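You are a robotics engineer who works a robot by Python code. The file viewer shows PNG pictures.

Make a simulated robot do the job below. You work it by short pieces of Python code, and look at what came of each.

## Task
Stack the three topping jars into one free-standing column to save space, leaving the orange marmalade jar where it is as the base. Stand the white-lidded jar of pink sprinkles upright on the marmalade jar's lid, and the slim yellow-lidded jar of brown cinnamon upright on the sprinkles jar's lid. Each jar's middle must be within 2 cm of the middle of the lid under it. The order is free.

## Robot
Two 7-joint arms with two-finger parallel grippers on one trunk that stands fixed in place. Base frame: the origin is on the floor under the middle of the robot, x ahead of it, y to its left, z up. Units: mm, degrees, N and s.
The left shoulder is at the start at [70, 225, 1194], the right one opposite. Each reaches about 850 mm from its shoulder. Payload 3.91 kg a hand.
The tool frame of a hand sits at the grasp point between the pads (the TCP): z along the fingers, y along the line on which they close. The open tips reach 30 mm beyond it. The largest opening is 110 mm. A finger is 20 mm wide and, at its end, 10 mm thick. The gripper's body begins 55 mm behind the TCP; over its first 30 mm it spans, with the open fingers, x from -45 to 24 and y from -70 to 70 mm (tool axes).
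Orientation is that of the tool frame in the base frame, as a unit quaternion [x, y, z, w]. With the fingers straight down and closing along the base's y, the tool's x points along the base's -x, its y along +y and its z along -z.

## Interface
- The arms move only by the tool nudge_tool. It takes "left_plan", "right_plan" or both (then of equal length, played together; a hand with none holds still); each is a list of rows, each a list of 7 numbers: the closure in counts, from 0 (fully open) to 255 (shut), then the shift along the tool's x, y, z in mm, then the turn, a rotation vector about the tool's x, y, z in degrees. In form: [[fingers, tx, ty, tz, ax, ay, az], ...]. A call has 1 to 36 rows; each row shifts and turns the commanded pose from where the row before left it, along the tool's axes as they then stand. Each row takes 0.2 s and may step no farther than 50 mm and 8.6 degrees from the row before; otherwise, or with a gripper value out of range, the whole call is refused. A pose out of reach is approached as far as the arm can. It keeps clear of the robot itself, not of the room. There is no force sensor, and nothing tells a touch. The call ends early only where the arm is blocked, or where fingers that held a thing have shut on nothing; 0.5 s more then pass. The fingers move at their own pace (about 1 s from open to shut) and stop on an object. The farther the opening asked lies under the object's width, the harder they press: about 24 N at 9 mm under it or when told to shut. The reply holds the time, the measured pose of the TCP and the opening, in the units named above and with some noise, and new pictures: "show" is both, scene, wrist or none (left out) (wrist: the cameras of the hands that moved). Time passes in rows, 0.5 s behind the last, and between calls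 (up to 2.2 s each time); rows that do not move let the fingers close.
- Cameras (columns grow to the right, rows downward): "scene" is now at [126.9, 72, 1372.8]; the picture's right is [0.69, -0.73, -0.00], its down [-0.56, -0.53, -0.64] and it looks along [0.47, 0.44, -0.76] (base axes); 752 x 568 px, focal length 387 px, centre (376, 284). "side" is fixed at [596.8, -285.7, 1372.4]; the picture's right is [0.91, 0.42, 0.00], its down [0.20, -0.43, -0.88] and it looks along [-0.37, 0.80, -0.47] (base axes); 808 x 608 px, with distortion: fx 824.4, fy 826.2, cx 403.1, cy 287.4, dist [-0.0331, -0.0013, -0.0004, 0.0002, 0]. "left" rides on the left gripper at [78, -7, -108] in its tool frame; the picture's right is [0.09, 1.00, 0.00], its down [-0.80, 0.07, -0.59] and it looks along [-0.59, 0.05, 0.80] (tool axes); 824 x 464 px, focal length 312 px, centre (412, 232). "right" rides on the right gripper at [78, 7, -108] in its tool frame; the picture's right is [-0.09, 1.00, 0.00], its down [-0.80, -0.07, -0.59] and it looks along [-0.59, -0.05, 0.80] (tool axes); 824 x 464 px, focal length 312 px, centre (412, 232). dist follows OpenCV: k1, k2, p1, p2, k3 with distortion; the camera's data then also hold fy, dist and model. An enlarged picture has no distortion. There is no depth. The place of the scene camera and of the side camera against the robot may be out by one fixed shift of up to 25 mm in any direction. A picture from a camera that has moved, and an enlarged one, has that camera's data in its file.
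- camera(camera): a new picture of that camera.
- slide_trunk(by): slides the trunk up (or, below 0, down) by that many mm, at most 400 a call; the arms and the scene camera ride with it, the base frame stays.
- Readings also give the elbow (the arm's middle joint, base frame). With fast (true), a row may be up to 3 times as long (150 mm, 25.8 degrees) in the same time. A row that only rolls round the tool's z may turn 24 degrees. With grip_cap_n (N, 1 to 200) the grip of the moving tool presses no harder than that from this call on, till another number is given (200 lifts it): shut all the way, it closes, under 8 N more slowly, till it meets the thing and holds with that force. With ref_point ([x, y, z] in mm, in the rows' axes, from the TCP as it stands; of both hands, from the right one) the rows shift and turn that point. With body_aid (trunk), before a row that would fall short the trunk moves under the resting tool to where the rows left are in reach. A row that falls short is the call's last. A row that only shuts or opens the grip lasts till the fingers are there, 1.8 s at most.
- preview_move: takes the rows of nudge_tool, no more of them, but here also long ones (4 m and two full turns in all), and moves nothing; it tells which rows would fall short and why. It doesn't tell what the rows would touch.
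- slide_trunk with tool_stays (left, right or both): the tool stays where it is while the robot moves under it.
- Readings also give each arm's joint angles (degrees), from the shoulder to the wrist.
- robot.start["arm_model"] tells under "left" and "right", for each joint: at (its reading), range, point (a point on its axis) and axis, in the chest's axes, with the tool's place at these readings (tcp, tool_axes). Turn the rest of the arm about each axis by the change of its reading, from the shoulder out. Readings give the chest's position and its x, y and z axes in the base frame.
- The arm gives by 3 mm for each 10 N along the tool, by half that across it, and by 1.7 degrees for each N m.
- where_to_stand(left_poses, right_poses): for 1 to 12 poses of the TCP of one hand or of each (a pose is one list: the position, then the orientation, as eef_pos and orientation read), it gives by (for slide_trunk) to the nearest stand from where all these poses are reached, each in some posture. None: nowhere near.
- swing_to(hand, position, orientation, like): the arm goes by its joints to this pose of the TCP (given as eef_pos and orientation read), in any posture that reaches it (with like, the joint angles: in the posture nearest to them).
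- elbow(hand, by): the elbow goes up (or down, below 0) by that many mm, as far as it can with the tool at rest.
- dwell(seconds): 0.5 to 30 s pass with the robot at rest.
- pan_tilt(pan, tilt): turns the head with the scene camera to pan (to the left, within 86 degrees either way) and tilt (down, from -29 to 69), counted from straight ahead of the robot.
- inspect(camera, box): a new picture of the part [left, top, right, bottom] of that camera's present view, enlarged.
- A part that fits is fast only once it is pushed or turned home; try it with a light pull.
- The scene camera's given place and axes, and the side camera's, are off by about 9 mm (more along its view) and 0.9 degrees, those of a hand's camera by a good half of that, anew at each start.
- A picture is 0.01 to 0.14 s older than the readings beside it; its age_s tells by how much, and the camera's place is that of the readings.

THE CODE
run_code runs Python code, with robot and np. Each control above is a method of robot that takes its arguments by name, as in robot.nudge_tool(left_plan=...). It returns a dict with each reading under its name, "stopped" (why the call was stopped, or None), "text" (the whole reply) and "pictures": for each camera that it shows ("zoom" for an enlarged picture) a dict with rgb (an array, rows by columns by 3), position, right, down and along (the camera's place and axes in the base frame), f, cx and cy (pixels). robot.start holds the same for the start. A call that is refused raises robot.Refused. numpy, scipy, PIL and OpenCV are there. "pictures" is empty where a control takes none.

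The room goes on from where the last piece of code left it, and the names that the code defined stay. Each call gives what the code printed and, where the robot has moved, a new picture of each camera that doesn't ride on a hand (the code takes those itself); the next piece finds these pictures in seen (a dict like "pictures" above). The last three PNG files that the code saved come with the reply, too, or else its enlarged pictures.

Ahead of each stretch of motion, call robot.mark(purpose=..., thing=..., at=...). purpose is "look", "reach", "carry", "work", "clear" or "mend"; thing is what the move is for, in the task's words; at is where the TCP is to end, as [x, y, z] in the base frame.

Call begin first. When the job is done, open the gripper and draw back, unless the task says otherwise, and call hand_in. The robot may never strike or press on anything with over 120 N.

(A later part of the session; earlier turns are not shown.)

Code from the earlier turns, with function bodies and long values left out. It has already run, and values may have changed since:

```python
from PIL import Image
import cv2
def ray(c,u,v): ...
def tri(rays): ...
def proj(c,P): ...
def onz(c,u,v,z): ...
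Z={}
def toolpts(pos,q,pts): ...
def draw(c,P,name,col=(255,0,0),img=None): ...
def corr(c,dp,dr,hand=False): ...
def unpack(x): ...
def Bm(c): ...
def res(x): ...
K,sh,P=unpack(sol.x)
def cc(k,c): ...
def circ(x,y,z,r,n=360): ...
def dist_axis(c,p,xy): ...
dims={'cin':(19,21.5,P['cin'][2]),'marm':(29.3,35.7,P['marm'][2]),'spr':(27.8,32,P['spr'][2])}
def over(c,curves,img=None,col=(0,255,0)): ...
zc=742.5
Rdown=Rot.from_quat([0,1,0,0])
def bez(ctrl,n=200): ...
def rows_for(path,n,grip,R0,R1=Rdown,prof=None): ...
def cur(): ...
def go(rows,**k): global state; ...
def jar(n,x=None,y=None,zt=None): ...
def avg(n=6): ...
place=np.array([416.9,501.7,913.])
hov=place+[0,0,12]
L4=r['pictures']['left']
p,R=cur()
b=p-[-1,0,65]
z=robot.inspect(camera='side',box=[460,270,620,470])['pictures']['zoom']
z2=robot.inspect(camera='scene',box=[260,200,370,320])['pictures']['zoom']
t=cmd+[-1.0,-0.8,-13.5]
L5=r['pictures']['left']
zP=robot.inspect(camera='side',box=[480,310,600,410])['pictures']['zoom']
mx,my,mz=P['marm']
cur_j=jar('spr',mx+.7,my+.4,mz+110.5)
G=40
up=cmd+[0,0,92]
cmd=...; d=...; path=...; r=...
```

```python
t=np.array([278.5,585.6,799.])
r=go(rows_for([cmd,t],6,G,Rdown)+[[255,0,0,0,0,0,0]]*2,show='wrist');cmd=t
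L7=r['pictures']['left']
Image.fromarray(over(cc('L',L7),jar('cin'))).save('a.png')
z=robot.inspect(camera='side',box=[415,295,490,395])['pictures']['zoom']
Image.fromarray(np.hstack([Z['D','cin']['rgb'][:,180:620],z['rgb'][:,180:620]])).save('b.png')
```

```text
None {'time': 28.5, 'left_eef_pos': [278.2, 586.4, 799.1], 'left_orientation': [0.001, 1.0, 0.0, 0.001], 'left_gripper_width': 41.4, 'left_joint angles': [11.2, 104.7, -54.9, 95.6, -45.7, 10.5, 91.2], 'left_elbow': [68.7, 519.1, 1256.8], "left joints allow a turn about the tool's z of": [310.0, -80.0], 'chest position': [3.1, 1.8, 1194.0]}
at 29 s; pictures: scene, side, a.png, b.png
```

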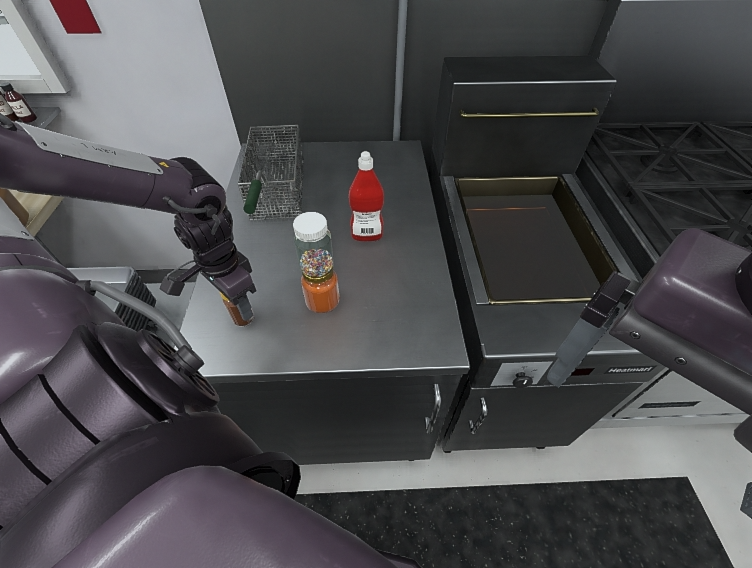

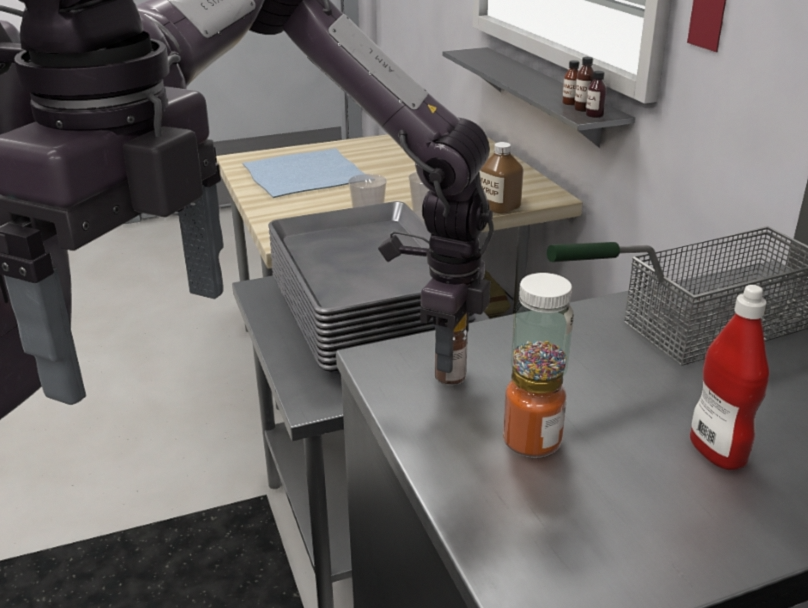

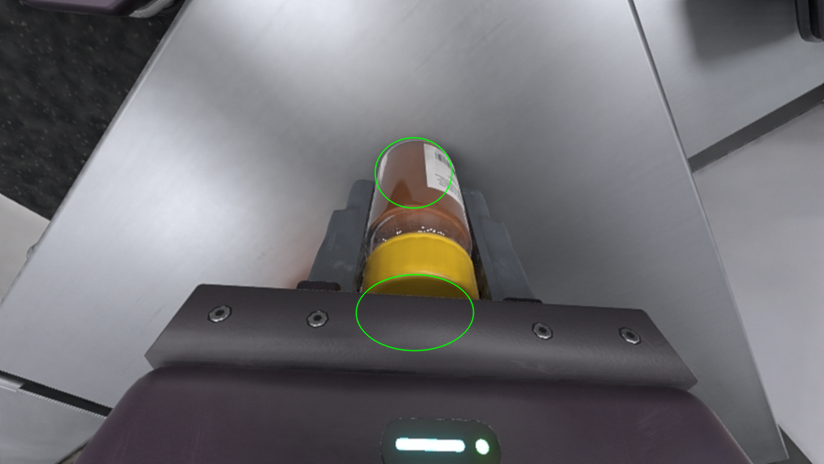

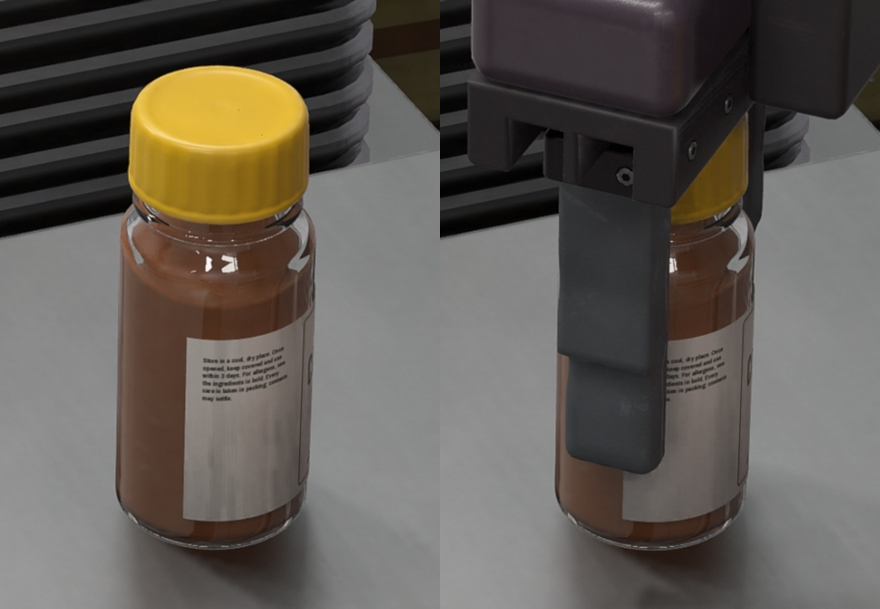

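```python
place=np.array([419.2,501.0,1015.5]);hov=place+[0,0,12]
path=bez([cmd,cmd+[0,0,110],cmd+[0,0,220],cmd+[10,-6,285],hov+[0,0,40],hov])
d=np.linalg.norm(path[:,:2]-place[:2],axis=1);print('clearance',(path[d<80,2]-place[2])[0],(path[d<125,2]-place[2])[0],path[:,2].max())
robot.mark(purpose='carry',thing='slim yellow-lidded jar of brown cinnamon',at=[float(v) for v in place])
r=go(rows_for(path,20,255,Rdown),show='wrist');cmd=hov
L8=r['pictures']['left']
top=np.array([416.9,502.4,959.])
cj=jar('cin',top[0],top[1],top[2]+12+101)+[circ(*top,26.8)]
Image.fromarray(over(cc('L',L8),cj)).save('a.png')
z=robot.inspect(camera='side',box=[480,190,620,330])['pictures']['zoom']
Image.fromarray(over(cc('D',z),cj)).save('b.png')
z2=robot.inspect(camera='scene',box=[260,160,360,260])['pictures']['zoom']
Image.fromarray(over(cc('S',z2),cj)).save('c.png')
```

```text
clearance 37.83346840029549 13.228020582203044 1055.5129314588812
None {'time': 32.8, 'left_eef_pos': [419.7, 502.8, 1026.1], 'left_orientation': [0.001, 1.0, 0.001, 0.001], 'left_gripper_width': 41.4, 'left_joint angles': [-12.9, 128.4, -4.2, 97.5, -64.4, 34.2, 108.5], 'left_elbow': [132.3, 463.0, 1371.1], "left joints allow a turn about the tool's z of": [290.0, -70.0], 'chest position': [3.7, 2.5, 1193.8]}
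at 33 s; pictures: scene, side, a.png, b.png, c.png
```

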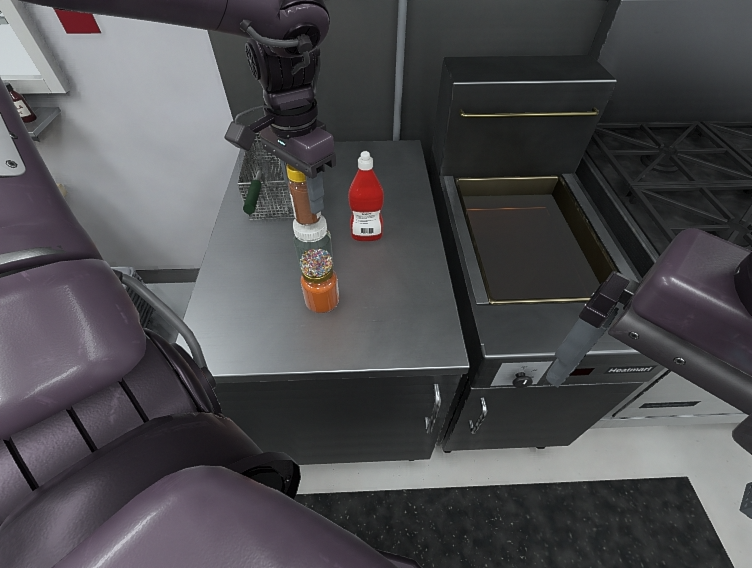

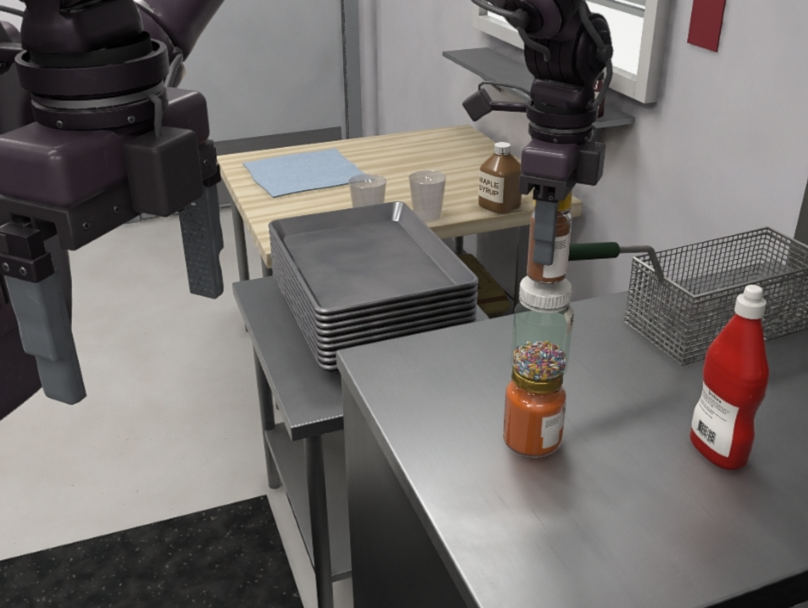

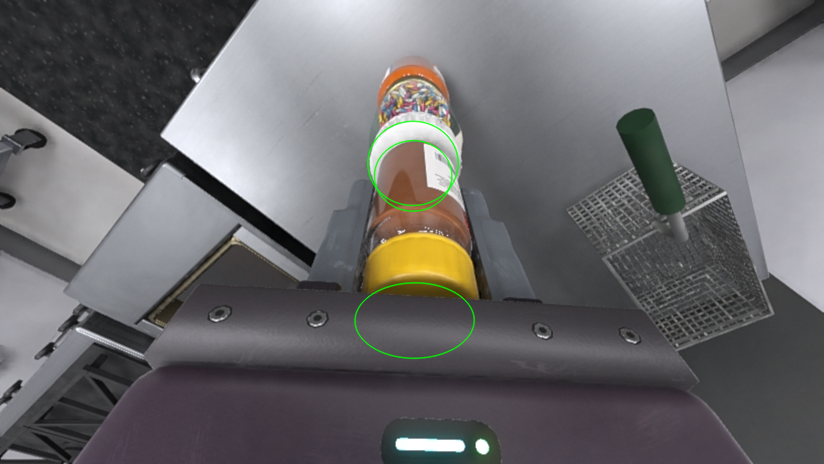

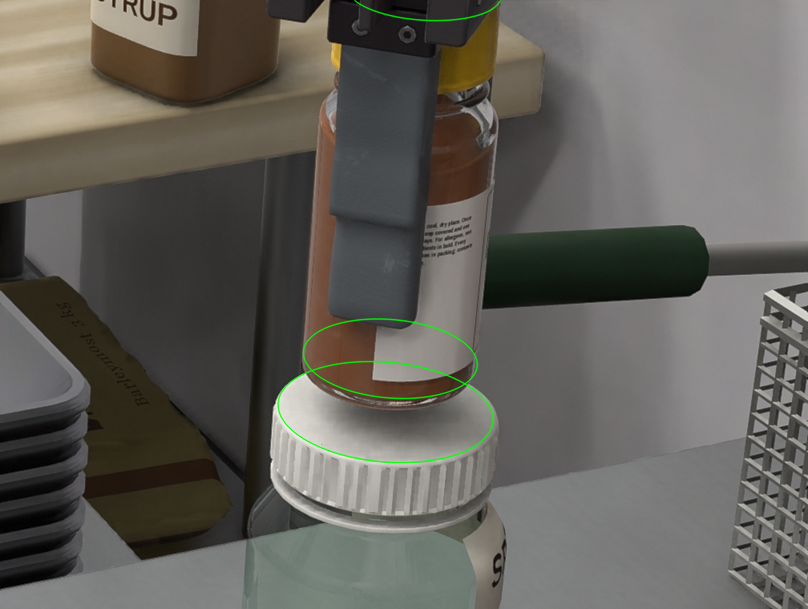

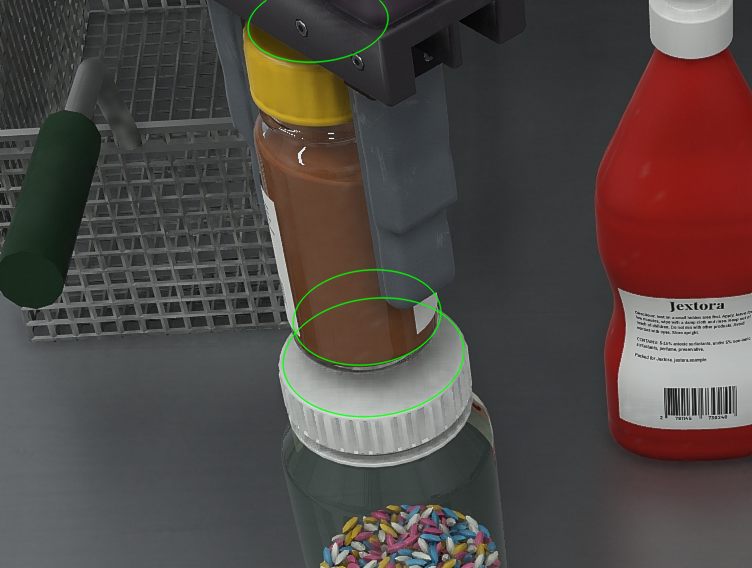

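```python
t=cmd+[0,0,-12]
r=go(rows_for([cmd,t],5,255,Rdown),show='wrist');cmd=t
cj=jar('cin',top[0],top[1],top[2]+101)+[circ(*top,26.8)]
z=robot.inspect(camera='side',box=[480,190,620,330])['pictures']['zoom']
Image.fromarray(z['rgb']).save('b.png')
z2=robot.inspect(camera='scene',box=[260,160,360,260])['pictures']['zoom']
Image.fromarray(over(cc('S',z2),cj)).save('c.png')
```

```text
None {'time': 34.1, 'left_eef_pos': [418.5, 501.9, 1015.9], 'left_orientation': [0.001, 1.0, 0.001, 0.001], 'left_gripper_width': 41.4, 'left_joint angles': [-13.6, 128.2, -5.0, 98.2, -62.4, 33.3, 109.6], 'left_elbow': [132.2, 461.6, 1369.1], "left joints allow a turn about the tool's z of": [290.0, -70.0], 'chest position': [3.2, 2.1, 1194.3]}
at 34 s; pictures: scene, side, b.png, c.png
```

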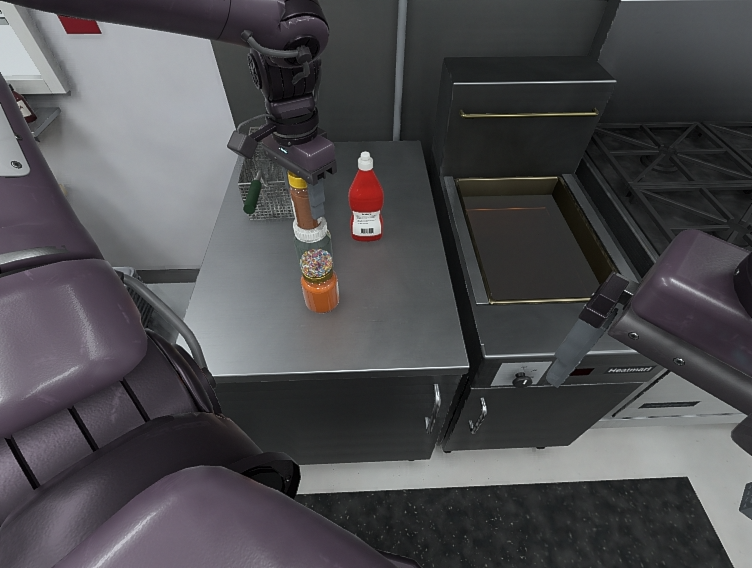

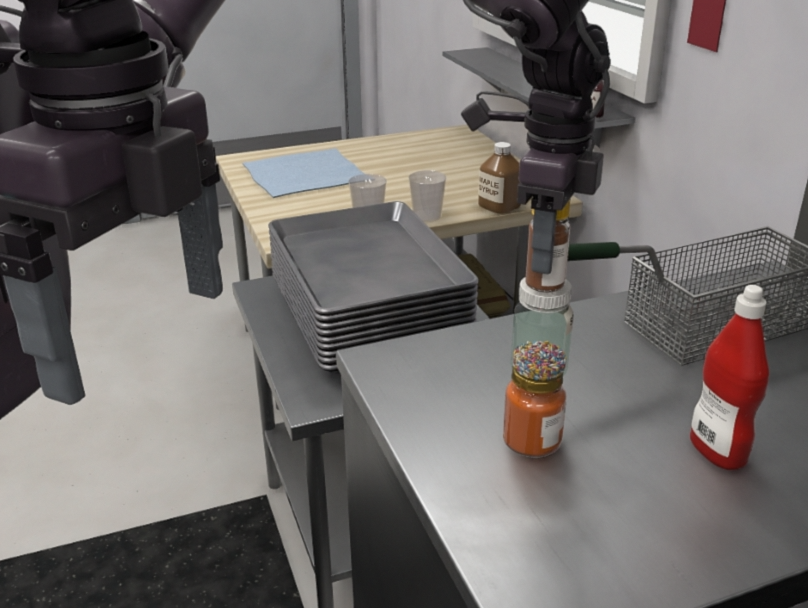

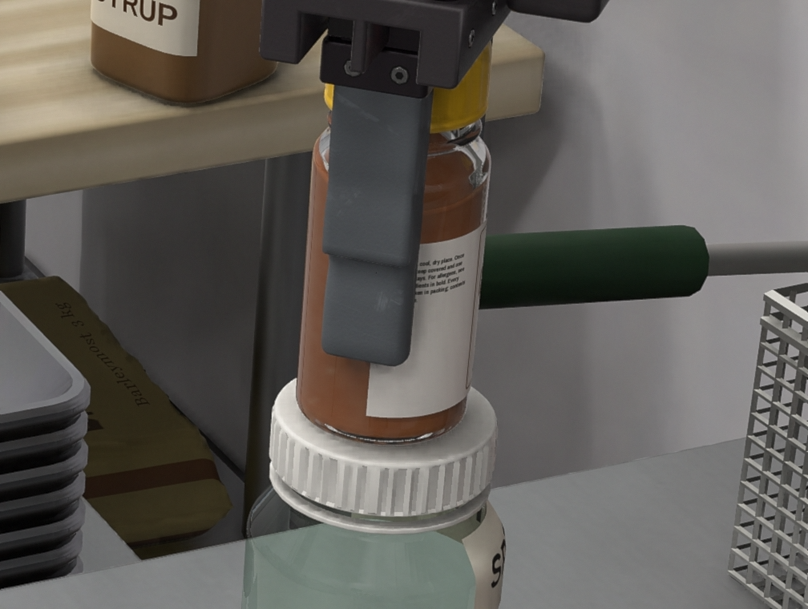

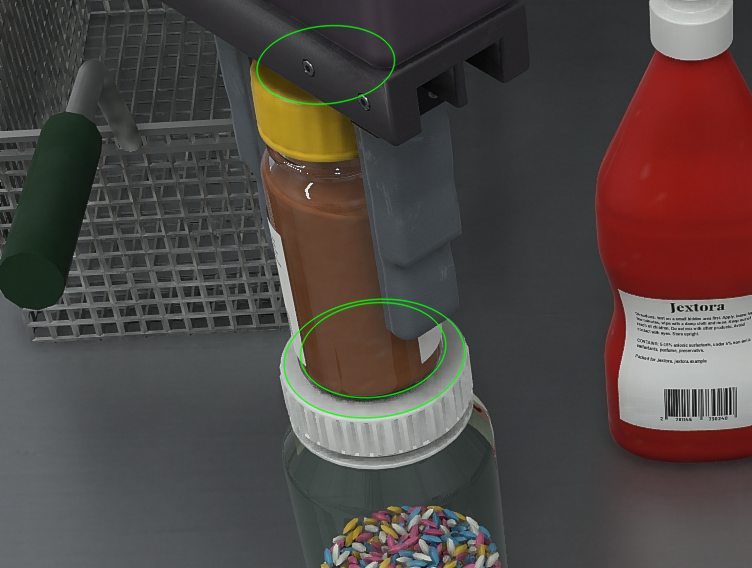

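```python
end=np.array([335,470,1140.])
robot.mark(purpose='clear',thing='slim yellow-lidded jar of brown cinnamon',at=[float(v) for v in end])
path=bez([cmd,cmd+[0,0,70],cmd+[0,0,115],cmd+[-10,0,125],end])
rows=[[0,0,0,0,0,0,0]]+rows_for(path,11,0,Rdown)
pv=robot.preview_move(left_plan=rows)['text'];print(pv)
if 'every row is in reach' in pv:
    r=go(rows,show='wrist');cmd=end
    zD=robot.inspect(camera='side',box=[440,170,660,470])['pictures']['zoom']
    zS=robot.inspect(camera='scene',box=[240,155,390,320])['pictures']['zoom']
    zL=robot.inspect(camera='left',box=[300,80,580,320])['pictures']['zoom']
    cj=[circ(top[0],top[1],1059.5,18),circ(*top,26.8),circ(mx,my,zc+3,35.7)]
    for k,z in zip('DSL',(zD,zS,zL)): Image.fromarray(over(cc(k,z),cj)).save(k+'.png')
```

```text
every row is in reach
None {'time': 37.7, 'left_eef_pos': [333.2, 471.3, 1140.1], 'left_orientation': [0.001, 1.0, 0.001, 0.001], 'left_gripper_width': 110.2, 'left_joint angles': [14.7, 137.6, -12.2, 110.5, -78.0, 44.9, 103.6], 'left_elbow': [34.2, 430.1, 1409.9], "left joints allow a turn about the tool's z of": [280.0, -70.0], 'chest position': [4.0, 1.4, 1194.1]}
at 38 s; pictures: scene, side, D.png, S.png, L.png
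```

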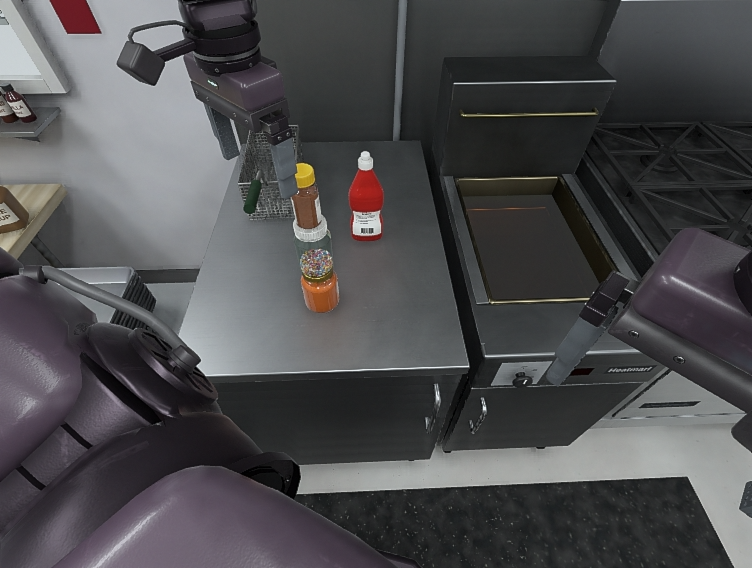

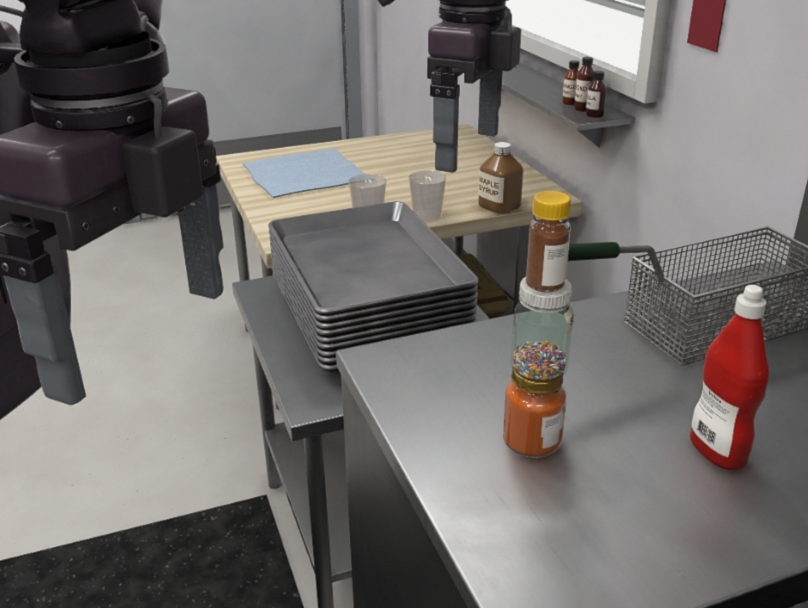

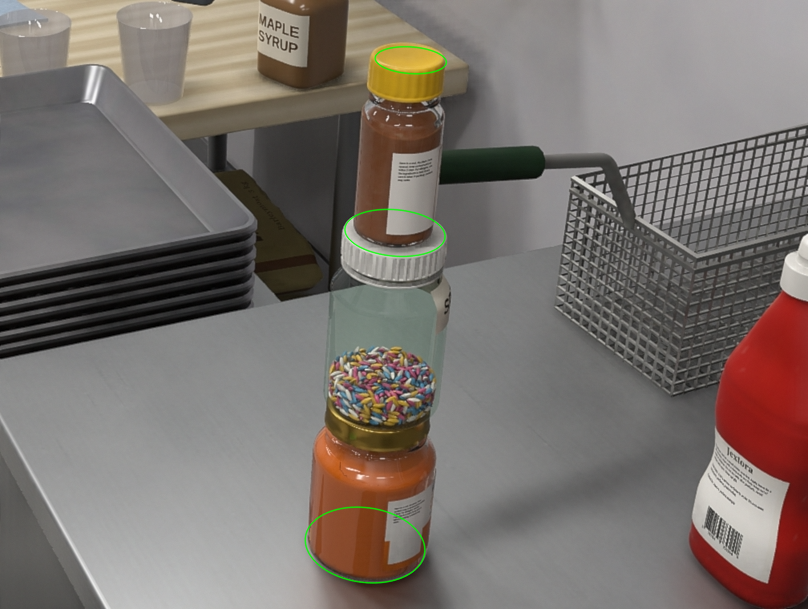

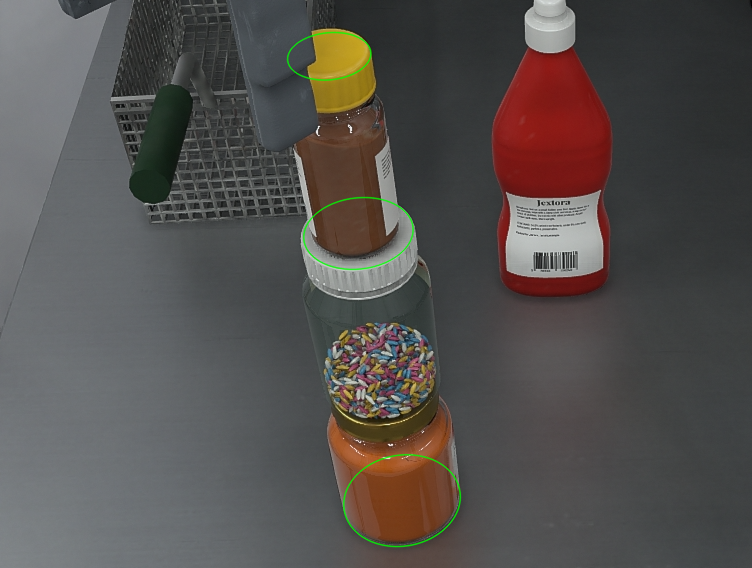

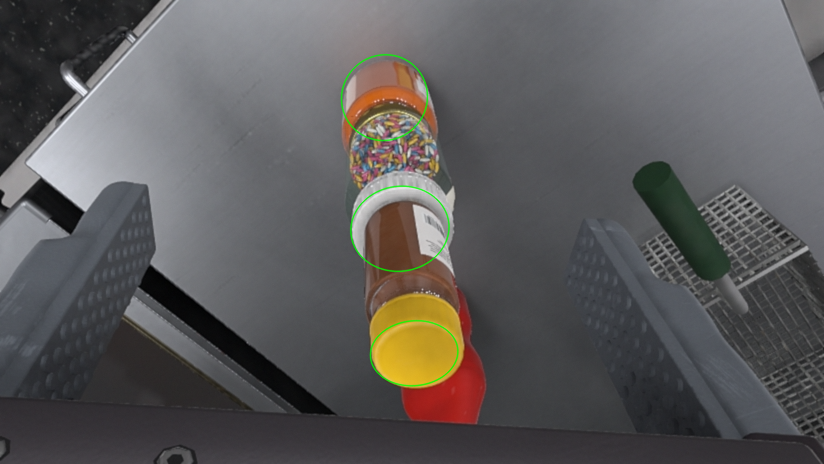

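Request:
hand_in()

```text
Handed in.
```

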